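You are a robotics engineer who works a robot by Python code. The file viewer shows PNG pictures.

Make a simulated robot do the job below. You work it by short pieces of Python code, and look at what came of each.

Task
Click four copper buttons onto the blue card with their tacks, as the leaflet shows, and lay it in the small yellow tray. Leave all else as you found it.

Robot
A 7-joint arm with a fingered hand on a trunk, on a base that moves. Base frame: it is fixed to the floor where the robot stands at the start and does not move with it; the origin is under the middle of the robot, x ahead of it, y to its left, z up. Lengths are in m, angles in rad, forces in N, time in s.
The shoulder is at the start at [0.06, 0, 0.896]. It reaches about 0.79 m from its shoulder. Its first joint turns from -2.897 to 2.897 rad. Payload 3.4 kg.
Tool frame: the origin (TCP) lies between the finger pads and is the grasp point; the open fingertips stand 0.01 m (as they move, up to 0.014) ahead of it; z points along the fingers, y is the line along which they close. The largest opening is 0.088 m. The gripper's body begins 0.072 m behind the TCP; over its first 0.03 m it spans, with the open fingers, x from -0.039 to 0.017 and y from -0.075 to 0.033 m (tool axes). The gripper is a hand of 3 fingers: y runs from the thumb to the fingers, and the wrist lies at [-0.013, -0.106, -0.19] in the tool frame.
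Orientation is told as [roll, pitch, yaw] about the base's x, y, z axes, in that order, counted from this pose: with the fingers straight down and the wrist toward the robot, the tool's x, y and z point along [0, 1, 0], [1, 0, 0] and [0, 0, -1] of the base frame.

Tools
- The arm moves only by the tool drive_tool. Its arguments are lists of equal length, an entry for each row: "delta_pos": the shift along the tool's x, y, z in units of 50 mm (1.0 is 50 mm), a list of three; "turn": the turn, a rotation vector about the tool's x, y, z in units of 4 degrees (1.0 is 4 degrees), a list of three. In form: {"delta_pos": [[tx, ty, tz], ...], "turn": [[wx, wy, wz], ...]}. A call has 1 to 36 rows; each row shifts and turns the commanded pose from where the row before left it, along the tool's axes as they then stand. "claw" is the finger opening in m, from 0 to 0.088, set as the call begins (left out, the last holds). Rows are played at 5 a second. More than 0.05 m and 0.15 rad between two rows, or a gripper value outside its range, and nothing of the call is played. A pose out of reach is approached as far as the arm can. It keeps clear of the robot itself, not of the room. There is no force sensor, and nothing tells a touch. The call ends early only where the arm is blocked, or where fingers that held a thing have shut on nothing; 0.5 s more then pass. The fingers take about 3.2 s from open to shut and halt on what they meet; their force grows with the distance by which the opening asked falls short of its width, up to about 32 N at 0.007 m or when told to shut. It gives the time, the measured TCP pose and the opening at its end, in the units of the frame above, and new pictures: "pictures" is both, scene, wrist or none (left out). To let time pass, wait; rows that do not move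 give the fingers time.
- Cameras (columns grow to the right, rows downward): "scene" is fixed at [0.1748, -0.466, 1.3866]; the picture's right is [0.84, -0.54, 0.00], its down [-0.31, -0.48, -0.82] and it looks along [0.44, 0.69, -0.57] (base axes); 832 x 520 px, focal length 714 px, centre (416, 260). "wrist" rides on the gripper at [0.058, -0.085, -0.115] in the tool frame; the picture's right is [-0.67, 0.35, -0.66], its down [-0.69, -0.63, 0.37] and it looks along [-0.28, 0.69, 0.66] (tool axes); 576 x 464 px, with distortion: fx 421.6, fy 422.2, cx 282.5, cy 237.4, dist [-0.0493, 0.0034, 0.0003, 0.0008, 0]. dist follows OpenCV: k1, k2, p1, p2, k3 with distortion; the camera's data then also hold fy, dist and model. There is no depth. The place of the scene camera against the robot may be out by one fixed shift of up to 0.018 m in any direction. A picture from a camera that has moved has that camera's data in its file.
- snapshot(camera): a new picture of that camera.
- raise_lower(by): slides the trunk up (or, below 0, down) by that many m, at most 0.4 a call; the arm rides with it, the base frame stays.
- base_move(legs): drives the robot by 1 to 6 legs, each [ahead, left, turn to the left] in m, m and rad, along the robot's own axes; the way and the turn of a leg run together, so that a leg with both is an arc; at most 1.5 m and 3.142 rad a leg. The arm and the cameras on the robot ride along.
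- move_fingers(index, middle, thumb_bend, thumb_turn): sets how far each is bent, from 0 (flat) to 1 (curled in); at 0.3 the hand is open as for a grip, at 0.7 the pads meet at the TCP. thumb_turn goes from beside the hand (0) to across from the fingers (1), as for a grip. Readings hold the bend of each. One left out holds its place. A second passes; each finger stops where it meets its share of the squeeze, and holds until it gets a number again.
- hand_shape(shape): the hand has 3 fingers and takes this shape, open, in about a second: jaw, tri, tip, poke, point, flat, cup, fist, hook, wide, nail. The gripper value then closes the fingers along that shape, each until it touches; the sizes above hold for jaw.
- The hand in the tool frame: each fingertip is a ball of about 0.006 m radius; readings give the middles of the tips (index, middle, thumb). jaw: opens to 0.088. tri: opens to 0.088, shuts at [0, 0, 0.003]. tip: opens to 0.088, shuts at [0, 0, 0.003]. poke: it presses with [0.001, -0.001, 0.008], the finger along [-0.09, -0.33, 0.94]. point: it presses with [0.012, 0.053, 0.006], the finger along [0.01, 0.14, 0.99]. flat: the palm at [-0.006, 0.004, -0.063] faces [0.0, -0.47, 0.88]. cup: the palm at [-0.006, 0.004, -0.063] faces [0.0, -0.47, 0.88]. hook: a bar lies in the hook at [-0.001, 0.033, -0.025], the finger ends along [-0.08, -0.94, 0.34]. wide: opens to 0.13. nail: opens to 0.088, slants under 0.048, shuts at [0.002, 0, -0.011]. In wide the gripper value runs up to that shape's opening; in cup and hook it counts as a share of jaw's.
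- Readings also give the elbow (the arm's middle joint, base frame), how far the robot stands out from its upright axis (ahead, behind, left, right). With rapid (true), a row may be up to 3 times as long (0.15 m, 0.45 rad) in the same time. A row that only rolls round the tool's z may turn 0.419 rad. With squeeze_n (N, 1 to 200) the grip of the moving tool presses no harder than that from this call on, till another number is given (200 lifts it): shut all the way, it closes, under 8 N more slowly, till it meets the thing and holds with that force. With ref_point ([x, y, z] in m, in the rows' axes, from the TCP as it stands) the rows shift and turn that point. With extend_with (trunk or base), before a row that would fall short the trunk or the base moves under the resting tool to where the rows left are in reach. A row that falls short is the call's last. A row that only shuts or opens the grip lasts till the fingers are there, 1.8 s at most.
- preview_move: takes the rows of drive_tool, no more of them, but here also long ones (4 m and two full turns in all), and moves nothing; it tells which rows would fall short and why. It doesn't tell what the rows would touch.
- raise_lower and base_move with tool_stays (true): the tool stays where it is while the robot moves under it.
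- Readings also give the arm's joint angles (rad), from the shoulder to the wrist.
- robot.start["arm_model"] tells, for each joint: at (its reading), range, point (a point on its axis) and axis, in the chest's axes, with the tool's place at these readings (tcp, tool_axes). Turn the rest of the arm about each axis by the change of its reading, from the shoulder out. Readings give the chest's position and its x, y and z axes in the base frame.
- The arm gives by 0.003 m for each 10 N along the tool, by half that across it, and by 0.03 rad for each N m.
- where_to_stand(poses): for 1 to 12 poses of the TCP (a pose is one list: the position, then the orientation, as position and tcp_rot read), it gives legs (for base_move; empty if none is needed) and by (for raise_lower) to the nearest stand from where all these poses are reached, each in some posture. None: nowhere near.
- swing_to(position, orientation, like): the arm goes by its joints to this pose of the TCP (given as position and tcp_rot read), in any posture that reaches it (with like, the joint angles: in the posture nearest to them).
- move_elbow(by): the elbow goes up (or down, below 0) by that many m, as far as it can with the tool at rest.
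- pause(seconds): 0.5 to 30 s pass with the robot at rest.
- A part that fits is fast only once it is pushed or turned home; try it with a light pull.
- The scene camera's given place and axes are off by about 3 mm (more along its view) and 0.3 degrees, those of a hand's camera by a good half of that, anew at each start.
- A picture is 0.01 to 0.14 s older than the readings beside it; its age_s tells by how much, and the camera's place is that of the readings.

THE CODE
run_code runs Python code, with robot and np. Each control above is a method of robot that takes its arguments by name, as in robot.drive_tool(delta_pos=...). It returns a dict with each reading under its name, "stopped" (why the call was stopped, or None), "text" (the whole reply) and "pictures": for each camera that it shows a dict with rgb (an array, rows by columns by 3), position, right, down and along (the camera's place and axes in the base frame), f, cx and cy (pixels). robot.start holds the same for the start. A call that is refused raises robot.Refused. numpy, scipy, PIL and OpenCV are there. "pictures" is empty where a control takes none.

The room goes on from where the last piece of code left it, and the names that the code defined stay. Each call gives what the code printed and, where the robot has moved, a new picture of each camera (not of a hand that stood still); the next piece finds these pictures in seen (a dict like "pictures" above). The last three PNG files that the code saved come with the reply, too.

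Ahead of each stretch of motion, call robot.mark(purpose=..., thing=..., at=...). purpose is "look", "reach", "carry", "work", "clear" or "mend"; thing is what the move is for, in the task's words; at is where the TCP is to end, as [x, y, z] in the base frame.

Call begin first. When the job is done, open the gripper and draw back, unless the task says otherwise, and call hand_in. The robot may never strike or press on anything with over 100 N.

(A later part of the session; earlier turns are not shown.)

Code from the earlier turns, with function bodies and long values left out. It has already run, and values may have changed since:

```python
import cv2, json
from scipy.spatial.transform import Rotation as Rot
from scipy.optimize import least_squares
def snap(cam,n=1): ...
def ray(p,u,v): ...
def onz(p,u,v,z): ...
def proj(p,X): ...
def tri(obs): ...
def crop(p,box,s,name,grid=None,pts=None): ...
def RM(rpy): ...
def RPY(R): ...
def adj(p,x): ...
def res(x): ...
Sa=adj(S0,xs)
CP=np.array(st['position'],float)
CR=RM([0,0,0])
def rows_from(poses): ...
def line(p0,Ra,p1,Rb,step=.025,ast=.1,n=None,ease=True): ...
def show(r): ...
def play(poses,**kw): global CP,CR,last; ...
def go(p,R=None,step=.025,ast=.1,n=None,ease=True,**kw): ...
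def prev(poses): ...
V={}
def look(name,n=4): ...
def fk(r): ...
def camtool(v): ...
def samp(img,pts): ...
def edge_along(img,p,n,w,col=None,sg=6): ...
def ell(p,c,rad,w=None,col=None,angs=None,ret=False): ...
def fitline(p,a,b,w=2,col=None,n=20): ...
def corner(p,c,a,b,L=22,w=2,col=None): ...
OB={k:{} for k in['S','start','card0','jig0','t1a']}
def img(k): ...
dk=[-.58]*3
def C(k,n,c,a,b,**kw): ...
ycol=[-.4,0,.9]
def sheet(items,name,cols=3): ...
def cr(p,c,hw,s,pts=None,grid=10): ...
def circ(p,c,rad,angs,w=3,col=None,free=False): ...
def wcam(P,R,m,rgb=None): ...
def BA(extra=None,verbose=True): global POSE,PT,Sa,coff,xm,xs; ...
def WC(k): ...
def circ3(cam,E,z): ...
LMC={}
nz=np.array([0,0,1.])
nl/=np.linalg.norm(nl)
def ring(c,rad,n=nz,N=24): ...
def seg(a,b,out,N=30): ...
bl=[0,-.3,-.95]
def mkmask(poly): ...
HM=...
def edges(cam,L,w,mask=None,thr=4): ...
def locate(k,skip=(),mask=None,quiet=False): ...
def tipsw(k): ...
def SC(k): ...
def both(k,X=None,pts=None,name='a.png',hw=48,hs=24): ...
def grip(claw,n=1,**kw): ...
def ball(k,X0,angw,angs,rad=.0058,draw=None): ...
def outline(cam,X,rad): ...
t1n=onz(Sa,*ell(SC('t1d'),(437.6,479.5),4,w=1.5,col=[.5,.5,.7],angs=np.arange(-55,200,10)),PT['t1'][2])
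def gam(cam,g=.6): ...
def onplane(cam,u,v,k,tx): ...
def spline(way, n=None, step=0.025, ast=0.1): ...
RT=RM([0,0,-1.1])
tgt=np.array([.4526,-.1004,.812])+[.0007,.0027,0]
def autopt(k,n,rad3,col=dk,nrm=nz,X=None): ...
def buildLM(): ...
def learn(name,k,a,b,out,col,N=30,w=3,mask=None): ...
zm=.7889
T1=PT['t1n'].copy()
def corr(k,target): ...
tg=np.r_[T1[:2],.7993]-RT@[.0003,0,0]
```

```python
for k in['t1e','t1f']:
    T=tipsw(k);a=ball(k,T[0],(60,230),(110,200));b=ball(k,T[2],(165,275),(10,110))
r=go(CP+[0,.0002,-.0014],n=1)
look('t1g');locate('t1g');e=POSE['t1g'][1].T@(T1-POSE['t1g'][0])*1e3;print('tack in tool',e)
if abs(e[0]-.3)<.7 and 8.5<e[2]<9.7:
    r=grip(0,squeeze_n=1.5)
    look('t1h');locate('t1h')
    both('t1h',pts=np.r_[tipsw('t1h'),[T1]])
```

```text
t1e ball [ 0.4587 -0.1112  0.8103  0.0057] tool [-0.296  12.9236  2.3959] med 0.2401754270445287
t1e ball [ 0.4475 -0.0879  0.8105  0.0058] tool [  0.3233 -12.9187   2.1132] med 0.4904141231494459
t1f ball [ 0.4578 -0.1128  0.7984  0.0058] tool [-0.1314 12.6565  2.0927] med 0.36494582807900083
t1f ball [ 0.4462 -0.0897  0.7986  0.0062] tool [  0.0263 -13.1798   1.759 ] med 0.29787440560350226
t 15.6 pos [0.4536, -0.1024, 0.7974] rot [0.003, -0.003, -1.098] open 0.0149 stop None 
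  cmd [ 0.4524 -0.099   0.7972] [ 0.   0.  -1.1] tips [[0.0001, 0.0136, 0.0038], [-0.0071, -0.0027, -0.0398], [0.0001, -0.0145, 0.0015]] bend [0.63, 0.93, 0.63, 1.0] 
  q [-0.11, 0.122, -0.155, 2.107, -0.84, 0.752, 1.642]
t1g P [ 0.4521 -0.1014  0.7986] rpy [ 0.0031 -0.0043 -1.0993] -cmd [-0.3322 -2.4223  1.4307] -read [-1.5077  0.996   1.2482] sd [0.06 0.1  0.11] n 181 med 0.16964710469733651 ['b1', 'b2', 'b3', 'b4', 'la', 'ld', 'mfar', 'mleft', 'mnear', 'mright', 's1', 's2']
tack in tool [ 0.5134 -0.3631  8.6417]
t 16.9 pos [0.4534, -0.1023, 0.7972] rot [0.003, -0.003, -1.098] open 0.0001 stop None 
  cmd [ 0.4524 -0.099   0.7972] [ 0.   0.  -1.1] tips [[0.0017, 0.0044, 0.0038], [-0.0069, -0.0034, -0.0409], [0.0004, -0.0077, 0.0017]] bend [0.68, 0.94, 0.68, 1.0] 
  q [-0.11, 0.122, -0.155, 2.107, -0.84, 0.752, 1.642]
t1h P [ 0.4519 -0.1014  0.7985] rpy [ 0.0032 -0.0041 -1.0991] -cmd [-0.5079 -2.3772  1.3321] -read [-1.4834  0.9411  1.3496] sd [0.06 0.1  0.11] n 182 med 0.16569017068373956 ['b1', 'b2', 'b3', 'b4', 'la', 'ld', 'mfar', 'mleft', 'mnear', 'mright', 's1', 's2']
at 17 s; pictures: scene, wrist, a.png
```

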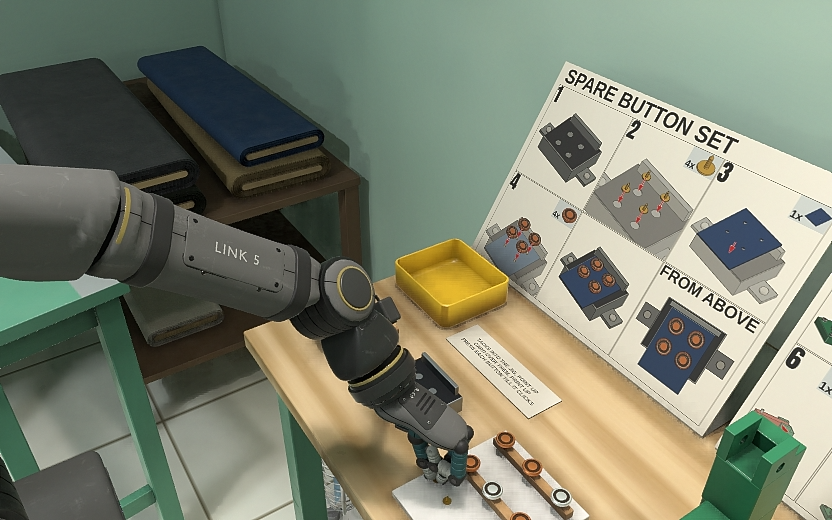

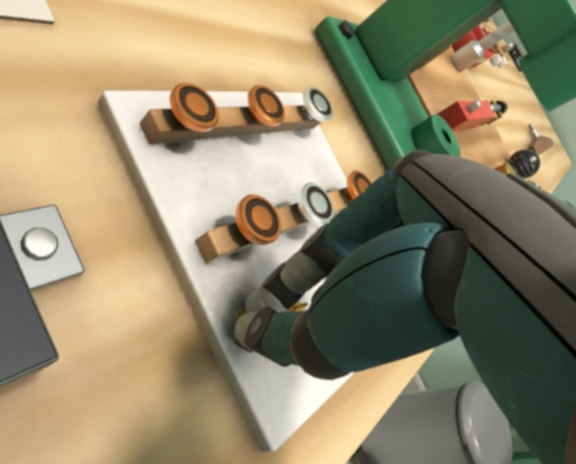

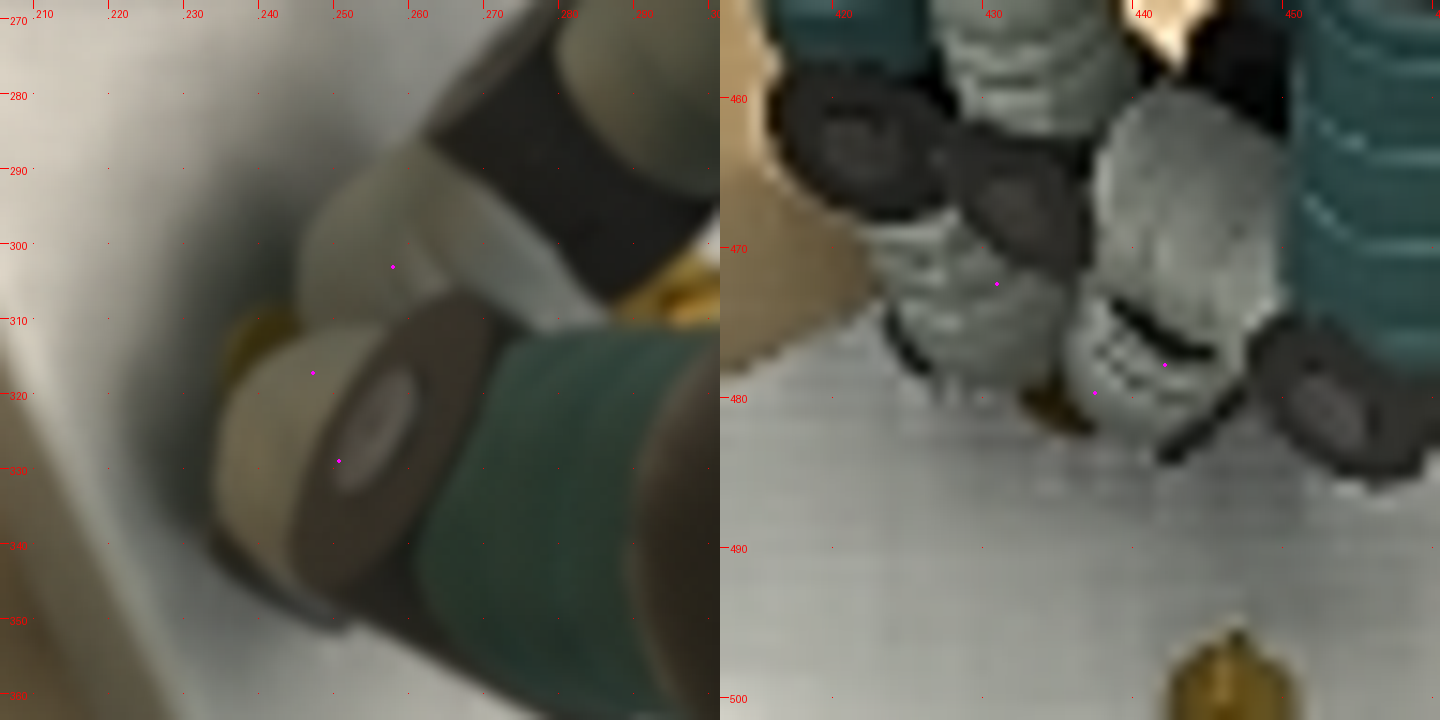

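```python
robot.mark(purpose='carry',thing='first tack',at=[0.509,0.0213,0.8135])
r=go(CP+[0,0,.007],n=2)
look('t1i');locate('t1i')
both('t1i')
```

```text
t 17.9 pos [0.4518, -0.1022, 0.8043] rot [0.003, -0.003, -1.098] open 0.0001 stop None 
  cmd [ 0.4524 -0.099   0.8042] [ 0.   0.  -1.1] tips [[0.0016, 0.0023, 0.0034], [-0.0069, -0.0032, -0.0417], [-0.0008, -0.007, 0.0029]] bend [0.7, 0.95, 0.7, 1.0] 
  q [-0.106, 0.11, -0.157, 2.098, -0.826, 0.763, 1.618]
t1i P [ 0.4522 -0.103   0.8046] rpy [ 0.003  -0.0037 -1.0989] -cmd [-0.1856 -4.0152  0.3764] -read [ 0.4389 -0.7968  0.2939] sd [0.06 0.09 0.1 ] n 191 med 0.16724285176862005 ['b1', 'b2', 'b3', 'b4', 'la', 'ld', 'mfar', 'mleft', 'mnear', 'mright', 's1', 's2']
at 18 s; pictures: scene, wrist, a.png
```

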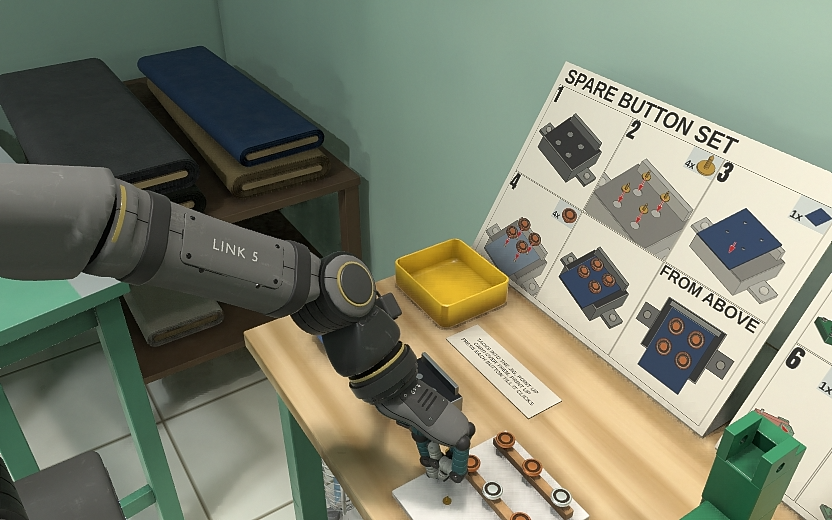

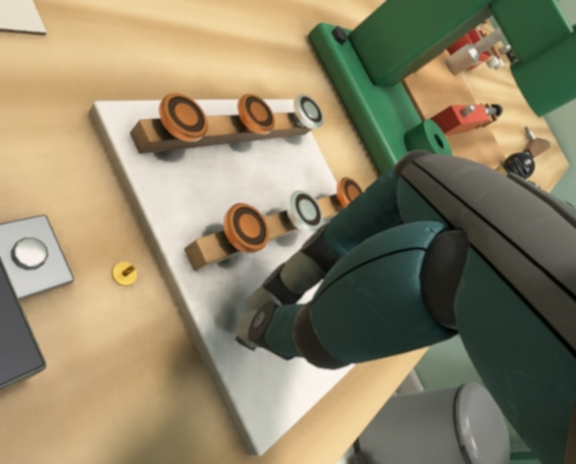

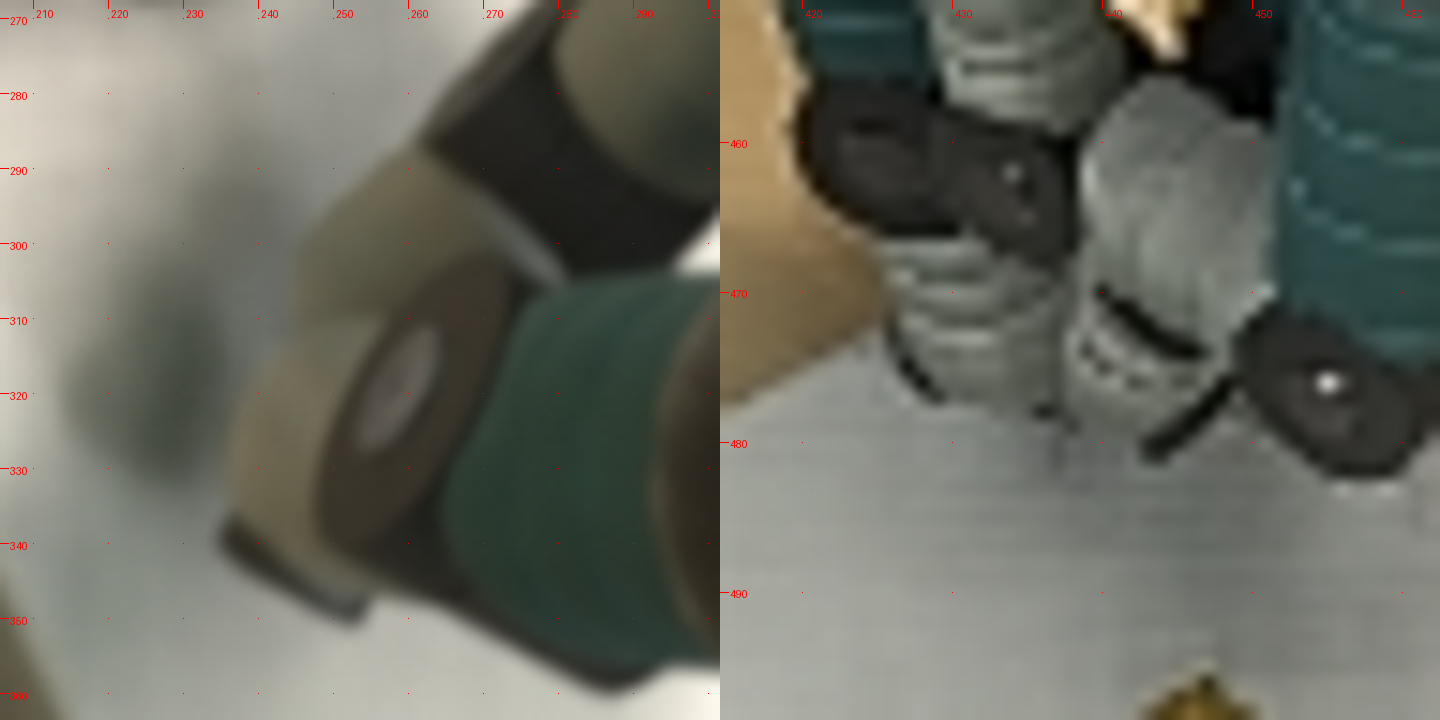

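```python
def tackw(k,uv,z,rad=10,angs=np.arange(20,310,10),col=ycol):
    c=WC(k);x,sd=circ3(c,ell(c,uv,rad,w=3,col=col,angs=angs,ret=True)[1],z);print('tack',x,sd);return np.r_[x[:2],z]
zt=.7826
T1=tackw('t1i',(125,273),zt+.001,rad=12,angs=np.arange(0,300,10))
robot.mark(purpose='mend',thing='first tack',at=[T1[0],T1[1],0.792])
RT0=RM([0,0,-.3])
r=play(spline([(CP+[0.003,0.004,.016],CR,2),(np.r_[T1[:2]+[0,.003],.828],RT0)]),claw=0.05)
last=robot.hand_shape(shape='tri');show(last)
look('t1j');locate('t1j')
```

```text
tack [ 0.4861 -0.0713  0.0046] 0.07222870056843332
t 21.3 pos [0.4857, -0.0712, 0.8295] rot [0.001, -0.002, -0.299] open 0.0508 stop None 
  cmd [ 0.4861 -0.0683  0.828 ] [ 0.   0.  -0.3] tips [[0.0, 0.0303, 0.0036], [-0.0071, -0.0032, -0.0395], [-0.0003, -0.0328, 0.0029]] bend [0.47, 0.93, 0.47, 1.0] 
  q [0.016, 0.038, -0.15, 2.091, -0.202, 0.379, 0.298]
t 22.2 pos [0.4853, -0.0708, 0.8293] rot [0.001, 0.0, -0.299] open 0.0843 stop None 
  cmd [ 0.4861 -0.0683  0.828 ] [ 0.   0.  -0.3] tips [[0.0073, 0.0499, 0.0011], [-0.0084, 0.0438, 0.0039], [-0.0001, -0.0501, 0.0014]] bend [0.31, 0.35, 0.33, 0.98] 
  q [0.016, 0.037, -0.15, 2.093, -0.204, 0.379, 0.302]
t1j P [ 0.4857 -0.0714  0.8297] rpy [ 0.0007 -0.0008 -0.2986] -cmd [-0.3865 -3.1612  1.6585] -read [ 0.4343 -0.6267  0.3585] sd [0.06 0.05 0.09] n 270 med 0.2172715275876353 ['b4', 'f2', 'f3', 'f4', 'j2', 'j3', 'j4', 'la', 'lb', 'ld', 'mfar', 'mleft', 'mright', 's1', 't2']
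at 22 s; pictures: scene, wrist
```

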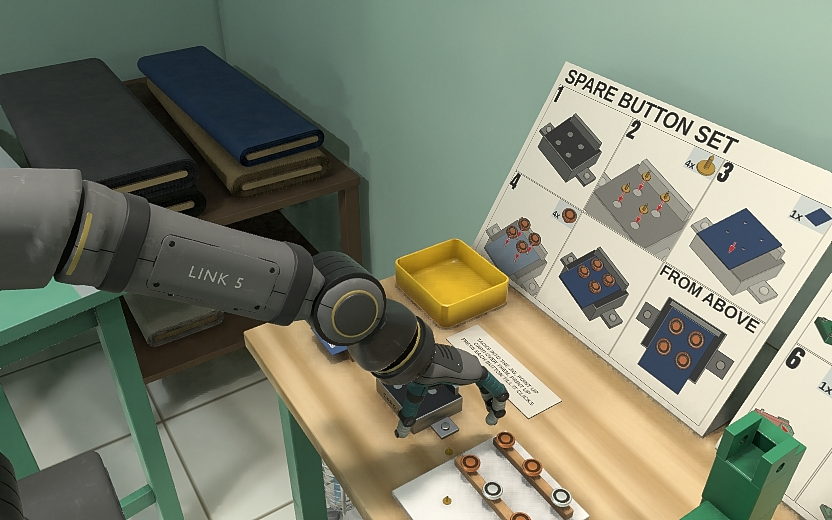

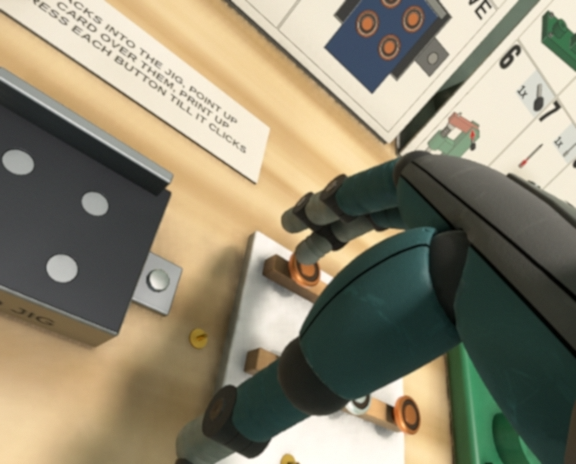

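```python
RT0=RM([0,0,.15])
r=go(np.r_[T1[:2]+[.0004,.003],.808],RT0,n=15,claw=0,squeeze_n=3)
look('t1k');locate('t1k')
both('t1k',pts=tipsw('t1k'),hw=60,hs=30)
```

```text
t 25.9 pos [0.4848, -0.0717, 0.808] rot [-0.007, -0.001, 0.148] open 0.0001 stop None 
  cmd [ 0.4865 -0.0683  0.808 ] [0.   0.   0.15] tips [[0.0081, 0.0025, 0.0032], [-0.0083, 0.002, 0.003], [0.0, -0.0054, 0.0028]] bend [0.71, 0.71, 0.7, 1.0] 
  q [0.25, 0.117, -0.049, 2.075, 0.665, 0.436, -0.981]
t1k P [ 0.4849 -0.071   0.808 ] rpy [-0.0045 -0.0017  0.1474] -cmd [-1.5726 -2.7108  0.0142] -read [0.1483 0.7238 0.0142] sd [0.07 0.05 0.07] n 305 med 0.1908986562712476 ['b3', 'f1', 'f2', 'f3', 'f4', 'j1', 'j2', 'j3', 'j4', 'la', 'lb', 'mfar', 'mleft', 'mright', 's1', 's2']
at 26 s; pictures: scene, wrist, a.png
```

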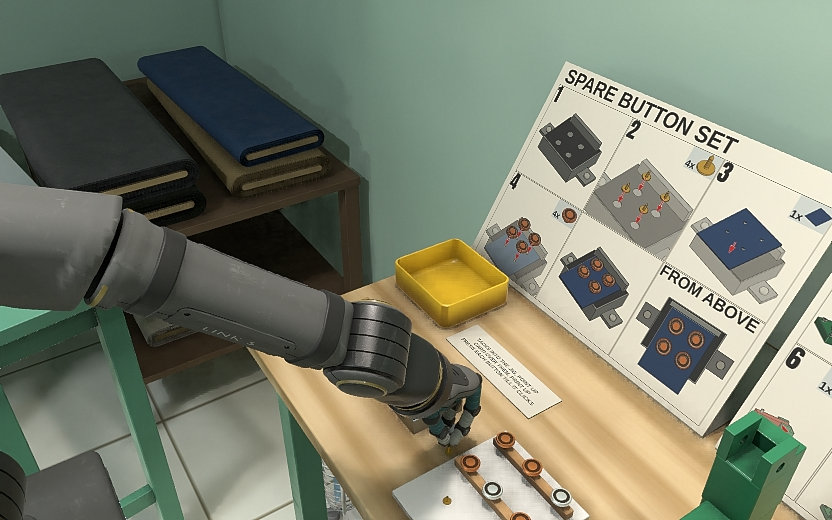

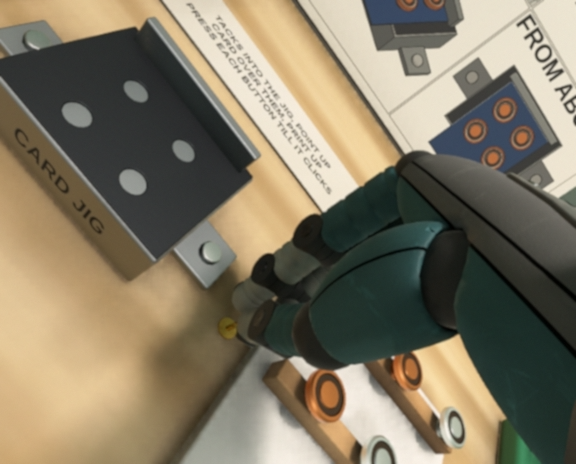

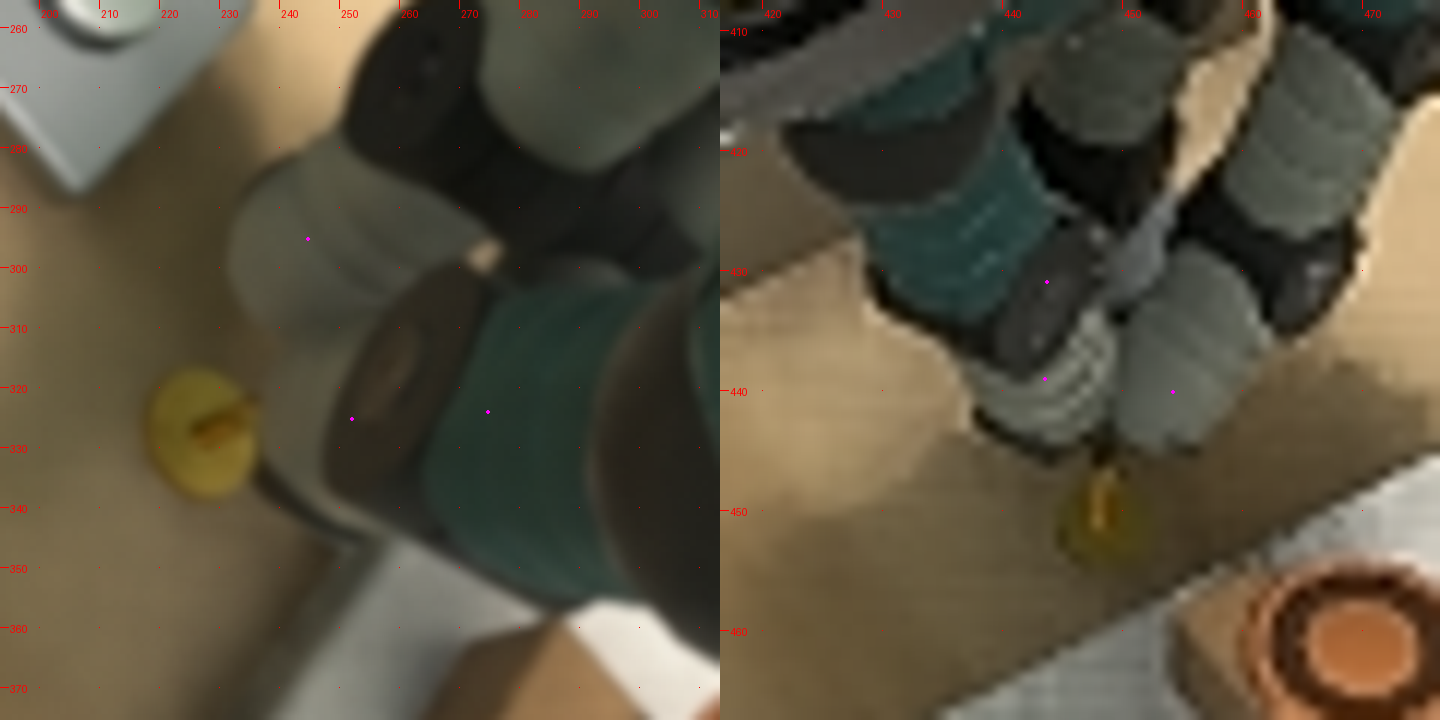

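```python
last=robot.hand_shape(shape='nail');show(last)
r=grip(.019,squeeze_n=200)
look('t1l');locate('t1l')
both('t1l',X=tipsw('t1l')[[0,2]].mean(0),pts=tipsw('t1l'),hw=70,hs=35)
```

```text
t 26.8 pos [0.4848, -0.0716, 0.8081] rot [-0.007, -0.001, 0.148] open 0.081 stop None 
  cmd [ 0.4865 -0.0683  0.808 ] [0.   0.   0.15] tips [[0.0006, 0.0463, 0.0026], [-0.0082, -0.0033, -0.039], [0.0005, -0.0475, 0.002]] bend [0.32, 0.92, 0.33, 0.98] 
  q [0.25, 0.115, -0.049, 2.075, 0.665, 0.436, -0.981]
t 29.0 pos [0.4848, -0.0716, 0.8081] rot [-0.007, -0.001, 0.148] open 0.0186 stop None 
  cmd [ 0.4865 -0.0683  0.808 ] [0.   0.   0.15] tips [[0.0017, 0.0151, -0.0103], [-0.0081, -0.0027, -0.0403], [0.0025, -0.016, -0.0122]] bend [0.71, 0.93, 0.5, 1.0] 
  q [0.25, 0.115, -0.049, 2.075, 0.665, 0.436, -0.981]
t1l P [ 0.4849 -0.0709  0.808 ] rpy [-0.0043 -0.0018  0.147 ] -cmd [-1.5754 -2.6366  0.0401] -read [ 0.1454  0.6979 -0.0599] sd [0.08 0.05 0.08] n 293 med 0.19827959657228134 ['f1', 'f2', 'f3', 'f4', 'j1', 'j2', 'j3', 'j4', 'la', 'lb', 'mfar', 'mleft', 's1', 's2']
at 29 s; pictures: scene, wrist, a.png
```

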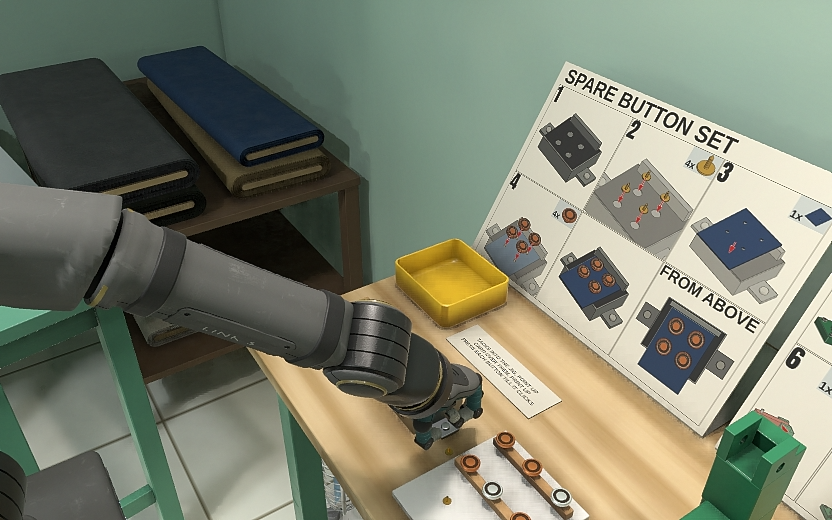

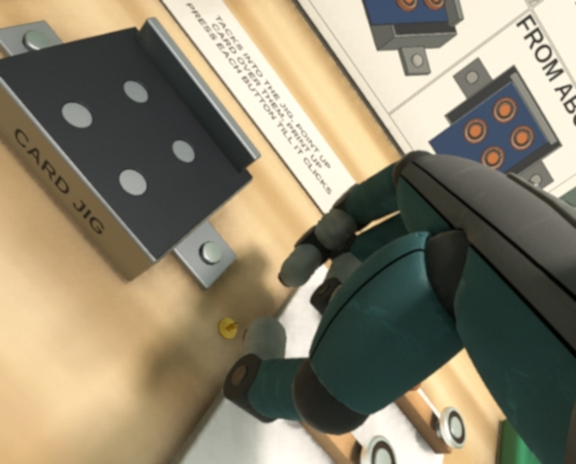

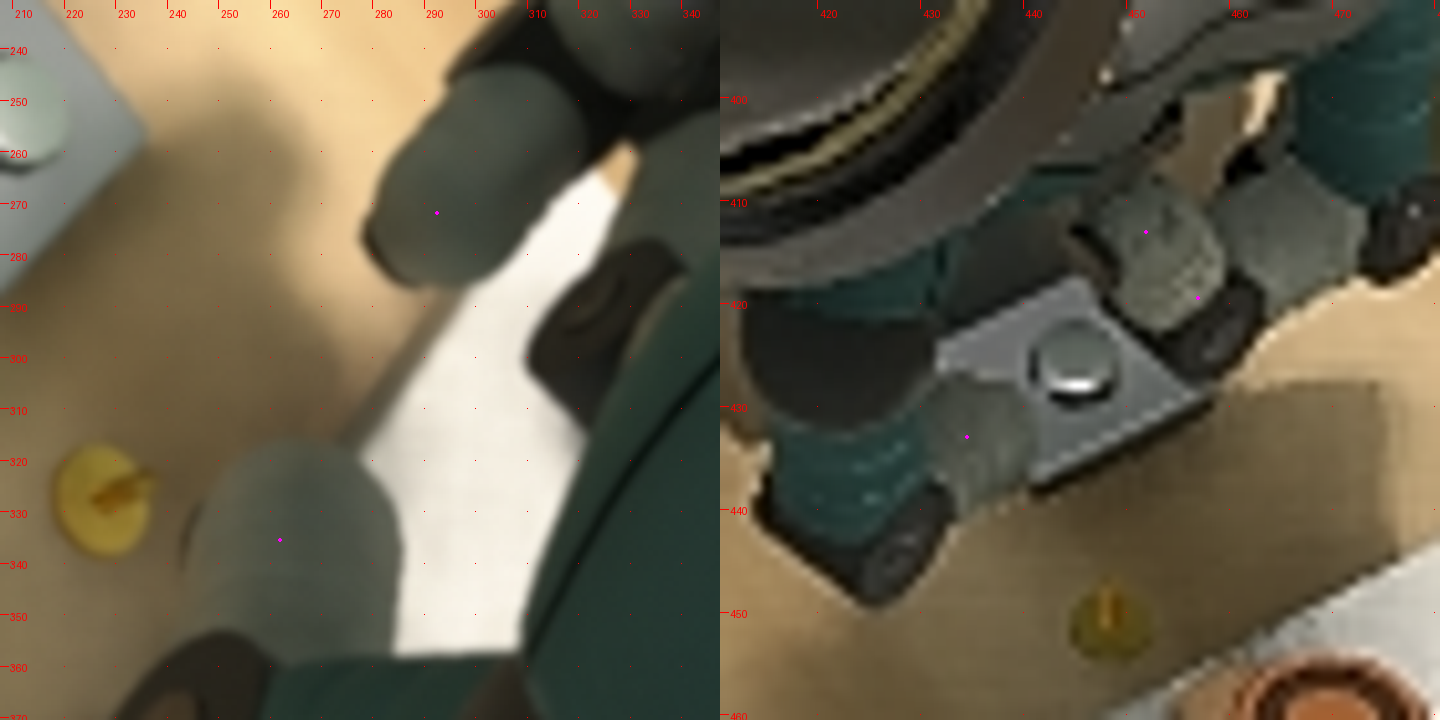

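```python
k='t1l';T=tipsw(k)
b=ball(k,T[2],(200,350),(-80,40))
print('index ball',[onplane(WC(k),*circ(WC(k),(293.5,272),14.5,np.r_[20:95:5,185:220:5])[:2],k,x) for x in(.001,.002,.003)])
for x in(.008,.010,.012,.014): print('IP',x,onplane(WC(k),239,374,k,x),onplane(Sa,428,444,k,x-.014))
print('idx nail corners',[onplane(WC(k),277.7,277.5,k,x) for x in(.004,.005,.006)],[onplane(WC(k),286.5,286.7,k,x) for x in(-.001,0,.001)])
print('thumb nail',[onplane(WC(k),243,337,k,x) for x in(.005,.006,.007)],[onplane(WC(k),246,328,k,x) for x in(.005,.006,.007)])
print('idx DIP',onplane(WC(k),311,244,k,.003),onplane(Sa,478,412,k,-.003))
print('mid',tri([(WC(k),322,292),(Sa,458,424)]),POSE[k][1].T@(tri([(WC(k),322,292),(Sa,458,424)])[0]-POSE[k][0]))
sheet([cr(gam(WC(k)),(290,310),120,3.5),cr(gam(SC(k)),(450,425),40,10.5)],'a.png')
```

```text
t1l ball [ 0.4694 -0.0715  0.8207  0.0061] tool [  1.6715 -15.4687 -12.7163] med 0.3485247322378539
index ball [array([  1.    ,  15.0323, -10.6481]), array([  2.    ,  13.2275, -12.5217]), array([  3.    ,  11.4228, -14.3954])]
IP 0.008 [  8.     -35.6371 -20.3722] [ -6.     -32.7805 -15.8919]
IP 0.01 [ 10.     -37.7053 -24.2569] [ -4.     -30.9239 -12.7203]
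IP 0.012 [ 12.     -39.7735 -28.1416] [ -2.     -29.0673  -9.5488]
IP 0.014 [ 14.     -41.8416 -32.0264] [  0.     -27.2107  -6.3772]
idx nail corners [array([ 4.    , 11.7349, -6.1042]), array([ 5.    ,  9.8905, -8.1684]), array([  6.    ,   8.046 , -10.2325])] [array([-1.    , 11.5273, -6.098 ]), array([ 0.    ,  9.8444, -7.9854]), array([ 1.    ,  8.1616, -9.8728])]
thumb nail [array([  5.    , -16.7628,  -5.4581]), array([  6.    , -18.0982,  -7.5741]), array([  7.    , -19.4335,  -9.69  ])] [array([  5.    , -12.6521,  -4.2781]), array([  6.    , -14.0659,  -6.4166]), array([  7.    , -15.4798,  -8.555 ])]
idx DIP [  3.      26.423  -16.4681] [-3.     41.9035 -6.2008]
mid (array([ 0.494 , -0.0774,  0.8268]), [0.0016826666449005745, 0.0016826666449006997]) [-0.0078  0.008  -0.0187]
at 29 s; pictures: a.png
```

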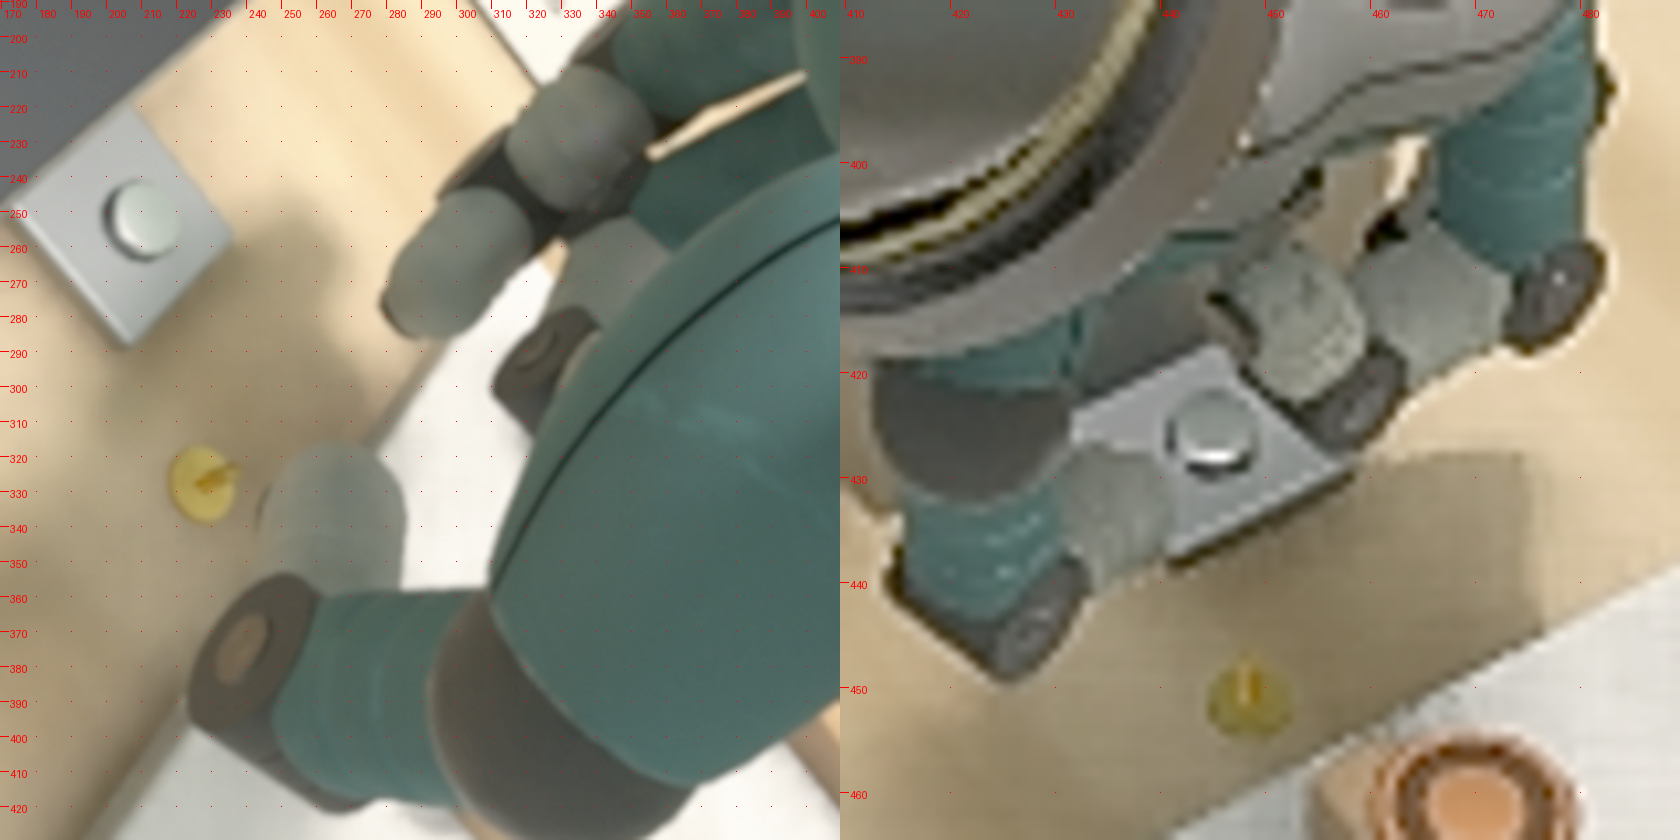

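```python
T1=tackw('t1l',(227.5,328),zt+.001,rad=10,angs=np.arange(10,300,10))
print(onz(Sa,*ell(SC('t1j'),(448.5,451.5),4,w=1.5,col=[.7,.5,.5],angs=np.arange(-55,235,10)),zt+.001))
GN=np.array([.0018,-.0004,-.005])
tg=np.r_[T1[:2],zt-.0005]-RT0@GN
robot.mark(purpose='mend',thing='first tack',at=tg.tolist())
r=go(corr('t1l',tg),step=.008)
look('t1m');locate('t1m');print('tack in tool',POSE['t1m'][1].T@(T1-POSE['t1m'][0])*1e3)
both('t1m',X=T1+[0,0,.005],pts=np.r_[tipsw('t1m'),[T1]],hw=60,hs=30)
```

```text
tack [ 0.4852 -0.0717  0.0044] 0.11985295110060418
[ 0.4856 -0.0734  0.7836]
t 30.6 pos [0.4869, -0.0742, 0.7782] rot [-0.007, -0.001, 0.148] open 0.0192 stop None 
  cmd [ 0.4874 -0.0708  0.7771] [0.   0.   0.15] tips [[0.0023, 0.0161, -0.0097], [-0.0081, -0.0027, -0.0403], [0.0025, -0.016, -0.0122]] bend [0.71, 0.93, 0.5, 1.0] 
  q [0.295, 0.188, -0.01, 2.1, 0.815, 0.367, -1.152]
t1m P [ 0.4863 -0.0741  0.7773] rpy [-0.0054 -0.0006  0.1473] -cmd [-1.1017 -3.2769  0.2623] -read [-0.6006  0.1111 -0.8778] sd [0.08 0.04 0.06] n 267 med 0.27252660116355476 ['b3', 'f1', 'f2', 'f3', 'f4', 'j1', 'j2', 'j3', 'j4', 'la', 'lb', 'mfar', 'mleft', 'mright', 's1', 's2']
tack in tool [ 2.4677 -0.7755 -6.2918]
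at 31 s; pictures: scene, wrist, a.png
```

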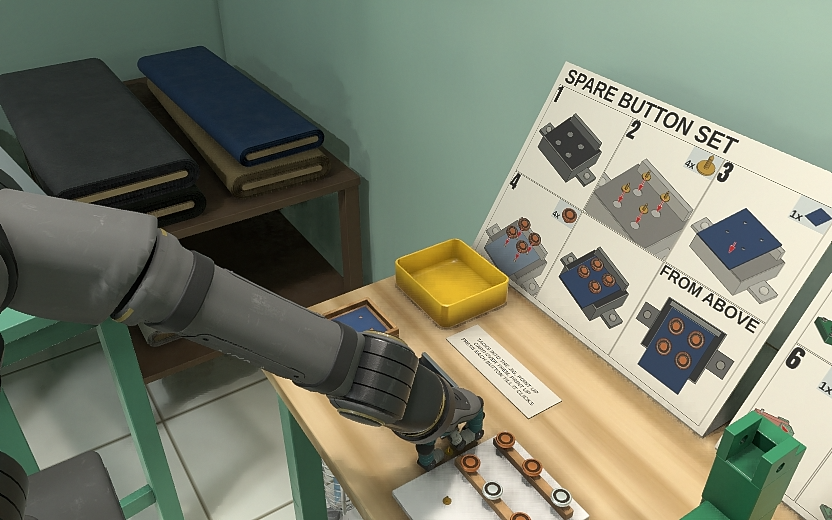

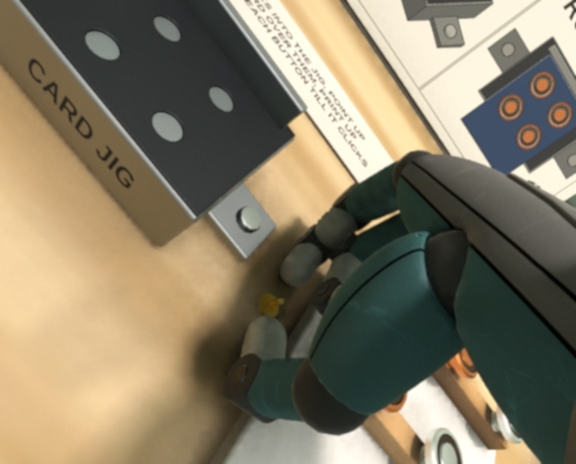

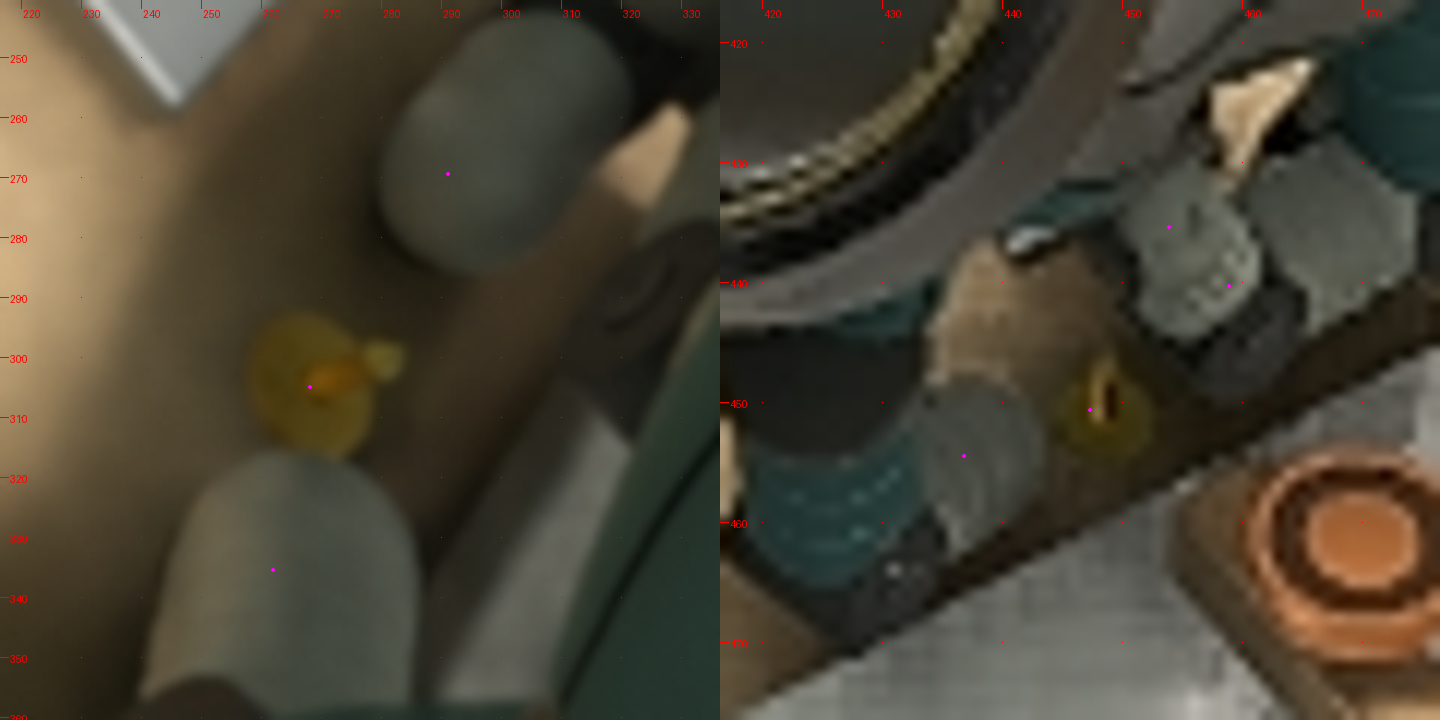

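```python
us=ell(SC('t1j'),(448.5,451.5),4,w=1.5,col=[.7,.5,.5],angs=np.arange(-55,235,10))
ob=[(Sa,*us)]
for k,uv,rad in[('t1i',(125,273),12),('t1j',(198,338),10),('t1l',(227.5,328),10),('t1m',(268,305),11)]:
    ob.append((WC(k),*ell(WC(k),uv,rad,w=3,col=[-.6,-.3,.7] if k=='t1m' else ycol,angs=np.arange(10,300,10))))
print(tri(ob));T1=tri(ob)[0]
print('tack in tool',POSE['t1m'][1].T@(T1-POSE['t1m'][0])*1e3)
print('tip',tri([(WC('t1m'),283.5,300),(Sa,449,446.3)]))
for k in('t1l','t1m'):
    print(k,circ(WC(k),(293.5,272),14.5,np.r_[20:95:5,185:220:5]),circ(WC(k),(265,334),18.5,np.r_[200:350:5]))
sheet([cr(gam(WC(k)),(280,310),80,4.5) for k in('t1l','t1m')],'a.png')
```

```text
(array([ 0.4864, -0.0722,  0.7819]), [7.848321793679405e-05, 0.00017973171409772947, 0.00010814161633309722, 0.00017486084751155954, 0.00027187434747701956])
tack in tool [ 1.8103  0.383  -4.572 ]
tip (array([ 0.4864, -0.0726,  0.7903]), [0.0001884707661868893, 0.00018847076618705086])
t1l [294.2397 272.9364  14.529 ] [265.5918 334.1125  18.5122]
t1m [294.6724 271.7411  14.5519] [265.6632 333.977   18.5169]
at 31 s; pictures: a.png
```

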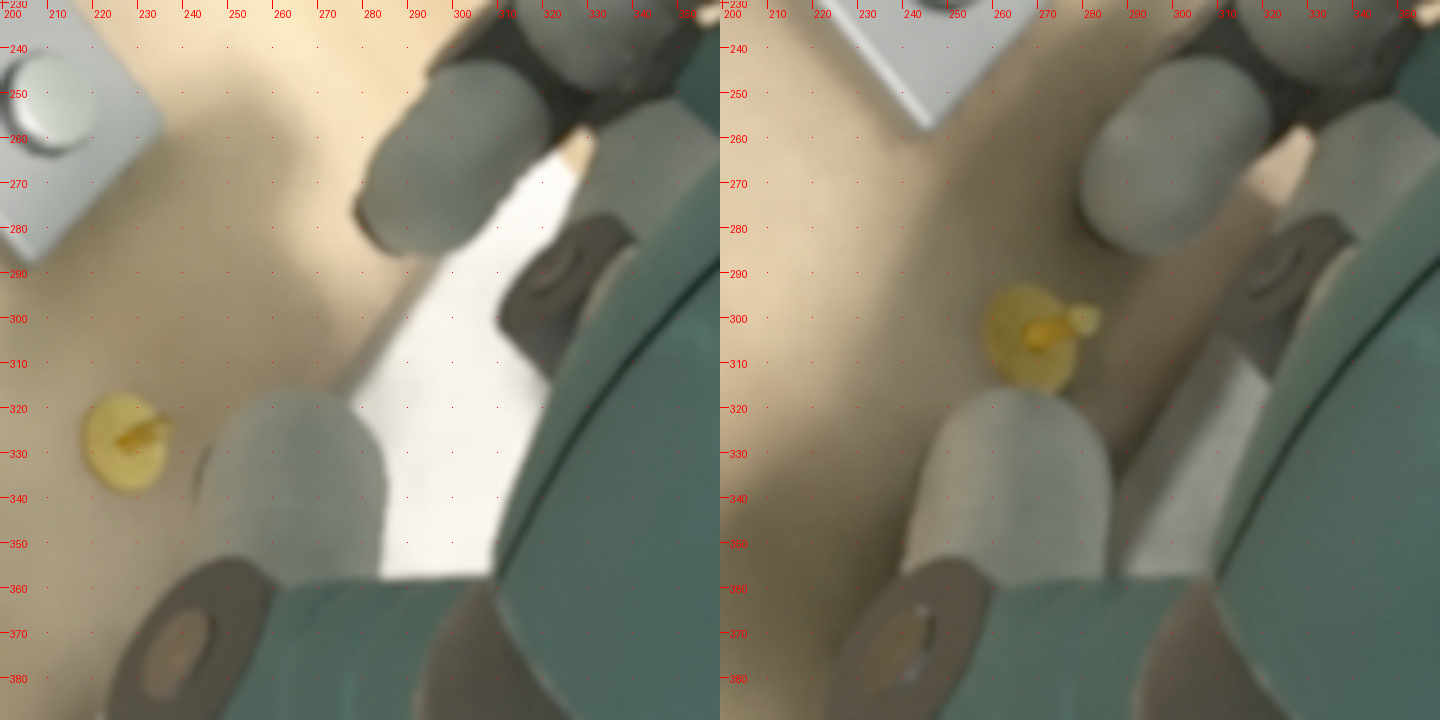

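```python
zt=.781
r=go(CP+[0,0,-.0024],n=2)
k='t1n';look(k);locate(k);print('tack in tool',POSE[k][1].T@(T1-POSE[k][0])*1e3)
print(k,circ(WC(k),(297,269),14.5,np.r_[20:95:5,185:220:5],w=4),circ(WC(k),(266,334),18.5,np.r_[200:350:5]))
sheet([cr(gam(WC(k)),(280,310),80,4.5) for k in('t1m','t1n')],'a.png')
```

```text
t 31.2 pos [0.4864, -0.0737, 0.7762] rot [-0.005, -0.002, 0.148] open 0.0193 stop None 
  cmd [ 0.4874 -0.0708  0.7747] [0.   0.   0.15] tips [[0.0023, 0.0152, -0.011], [-0.0081, -0.0027, -0.0403], [0.0025, -0.016, -0.0122]] bend [0.71, 0.93, 0.5, 1.0] 
  q [0.298, 0.19, -0.005, 2.101, 0.827, 0.361, -1.164]
t1n P [ 0.4861 -0.0737  0.7758] rpy [-0.0045 -0.0018  0.1474] -cmd [-1.2988 -2.9115  1.167 ] -read [-0.2977 -0.0236 -0.3732] sd [0.1  0.05 0.08] n 249 med 0.25163785064907906 ['b3', 'f1', 'f2', 'f3', 'f4', 'j1', 'j2', 'j3', 'j4', 'la', 'lb', 'mfar', 'mleft', 'mright', 's1']
tack in tool [ 1.4178  0.5326 -6.063 ]
t1n [295.0452 271.5622  14.5534] [265.7142 334.0173  18.5168]
at 31 s; pictures: scene, wrist, a.png
```

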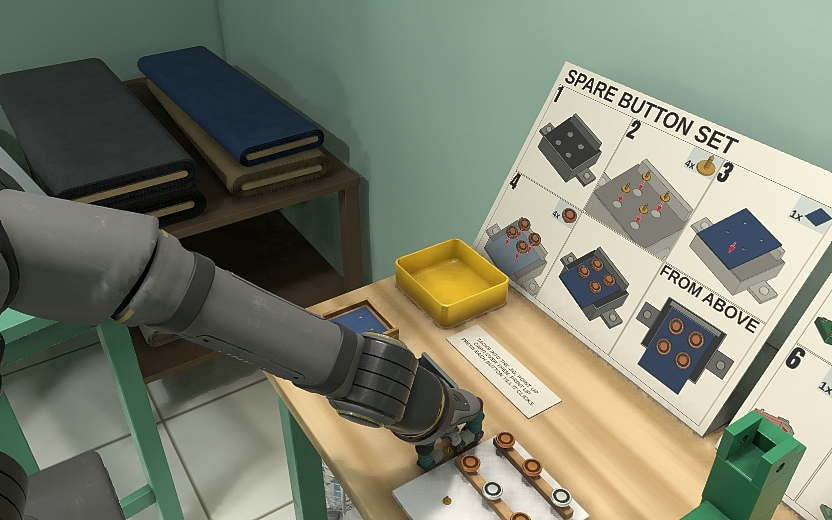

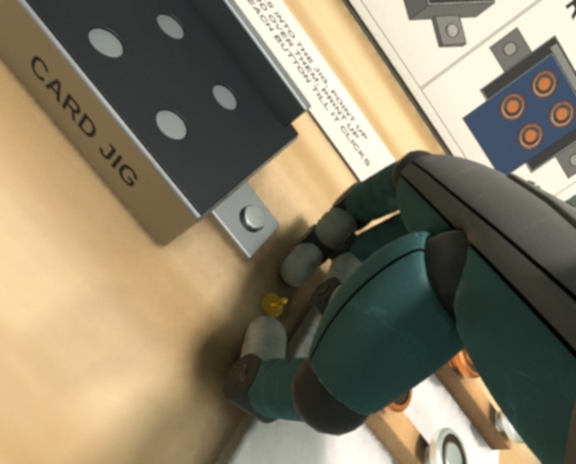

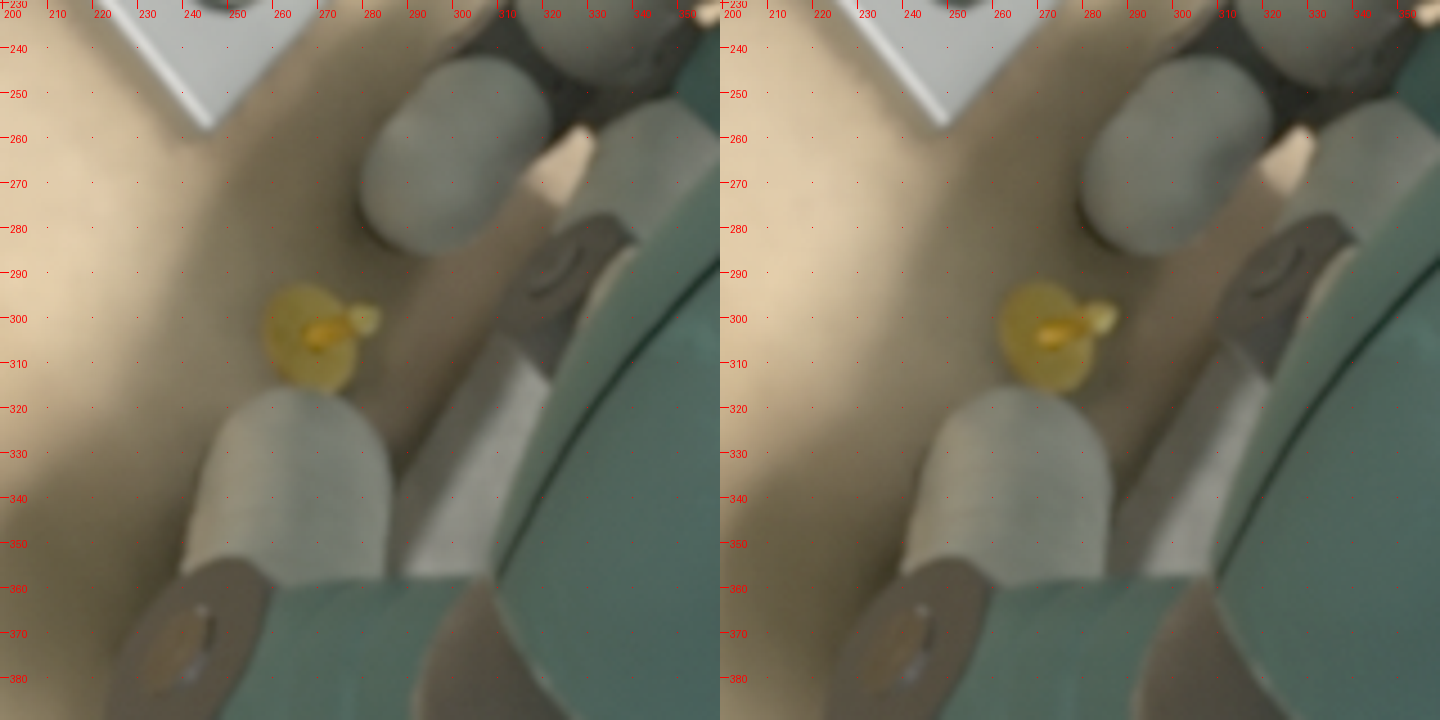

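```python
r=go(CP+[0,-.0003,-.0006],n=1)
r=grip(.0015,squeeze_n=3)
k='t1o';look(k);locate(k);print('tack in tool',POSE[k][1].T@(T1-POSE[k][0])*1e3)
def bothg(k,X=None,pts=None,name='a.png',hw=60,hs=30):
    X=tipsw(k)[[0,2]].mean(0)-[0,0,.003] if X is None else X
    sheet([cr(gam(WC(k)),proj(WC(k),X),hw,360/hw,pts=None if pts is None else proj(WC(k),pts)),cr(gam(SC(k)),proj(Sa,X),hs,360/hs,pts=None if pts is None else proj(Sa,pts))],name)
bothg(k)
```

```text
t 31.6 pos [0.4868, -0.0738, 0.7758] rot [-0.005, -0.002, 0.148] open 0.0193 stop None 
  cmd [ 0.4874 -0.0711  0.7741] [0.   0.   0.15] tips [[0.0023, 0.0152, -0.011], [-0.0081, -0.0027, -0.0403], [0.0025, -0.016, -0.0122]] bend [0.72, 0.93, 0.5, 1.0] 
  q [0.298, 0.194, -0.005, 2.101, 0.829, 0.361, -1.166]
t 33.2 pos [0.4864, -0.0742, 0.7758] rot [-0.007, -0.002, 0.148] open 0.0039 stop None 
  cmd [ 0.4874 -0.0711  0.7741] [0.   0.   0.15] tips [[0.0025, 0.0061, -0.0108], [-0.0079, -0.0033, -0.0422], [0.0024, -0.0101, -0.0113]] bend [0.75, 0.95, 0.5, 1.0] 
  q [0.3, 0.192, -0.005, 2.101, 0.833, 0.361, -1.169]
t1o P [ 0.4862 -0.0741  0.7751] rpy [-0.0042 -0.0033  0.147 ] -cmd [-1.1639 -2.9726  1.0721] -read [-0.1629  0.1154 -0.668 ] sd [0.09 0.04 0.07] n 248 med 0.26230726846856506 ['b1', 'f1', 'f2', 'f3', 'f4', 'j1', 'j2', 'j3', 'j4', 'la', 'lb', 'mfar', 'mleft', 'mright', 's1']
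tack in tool [ 1.7934  0.4631 -6.7585]
at 33 s; pictures: scene, wrist, a.png
```

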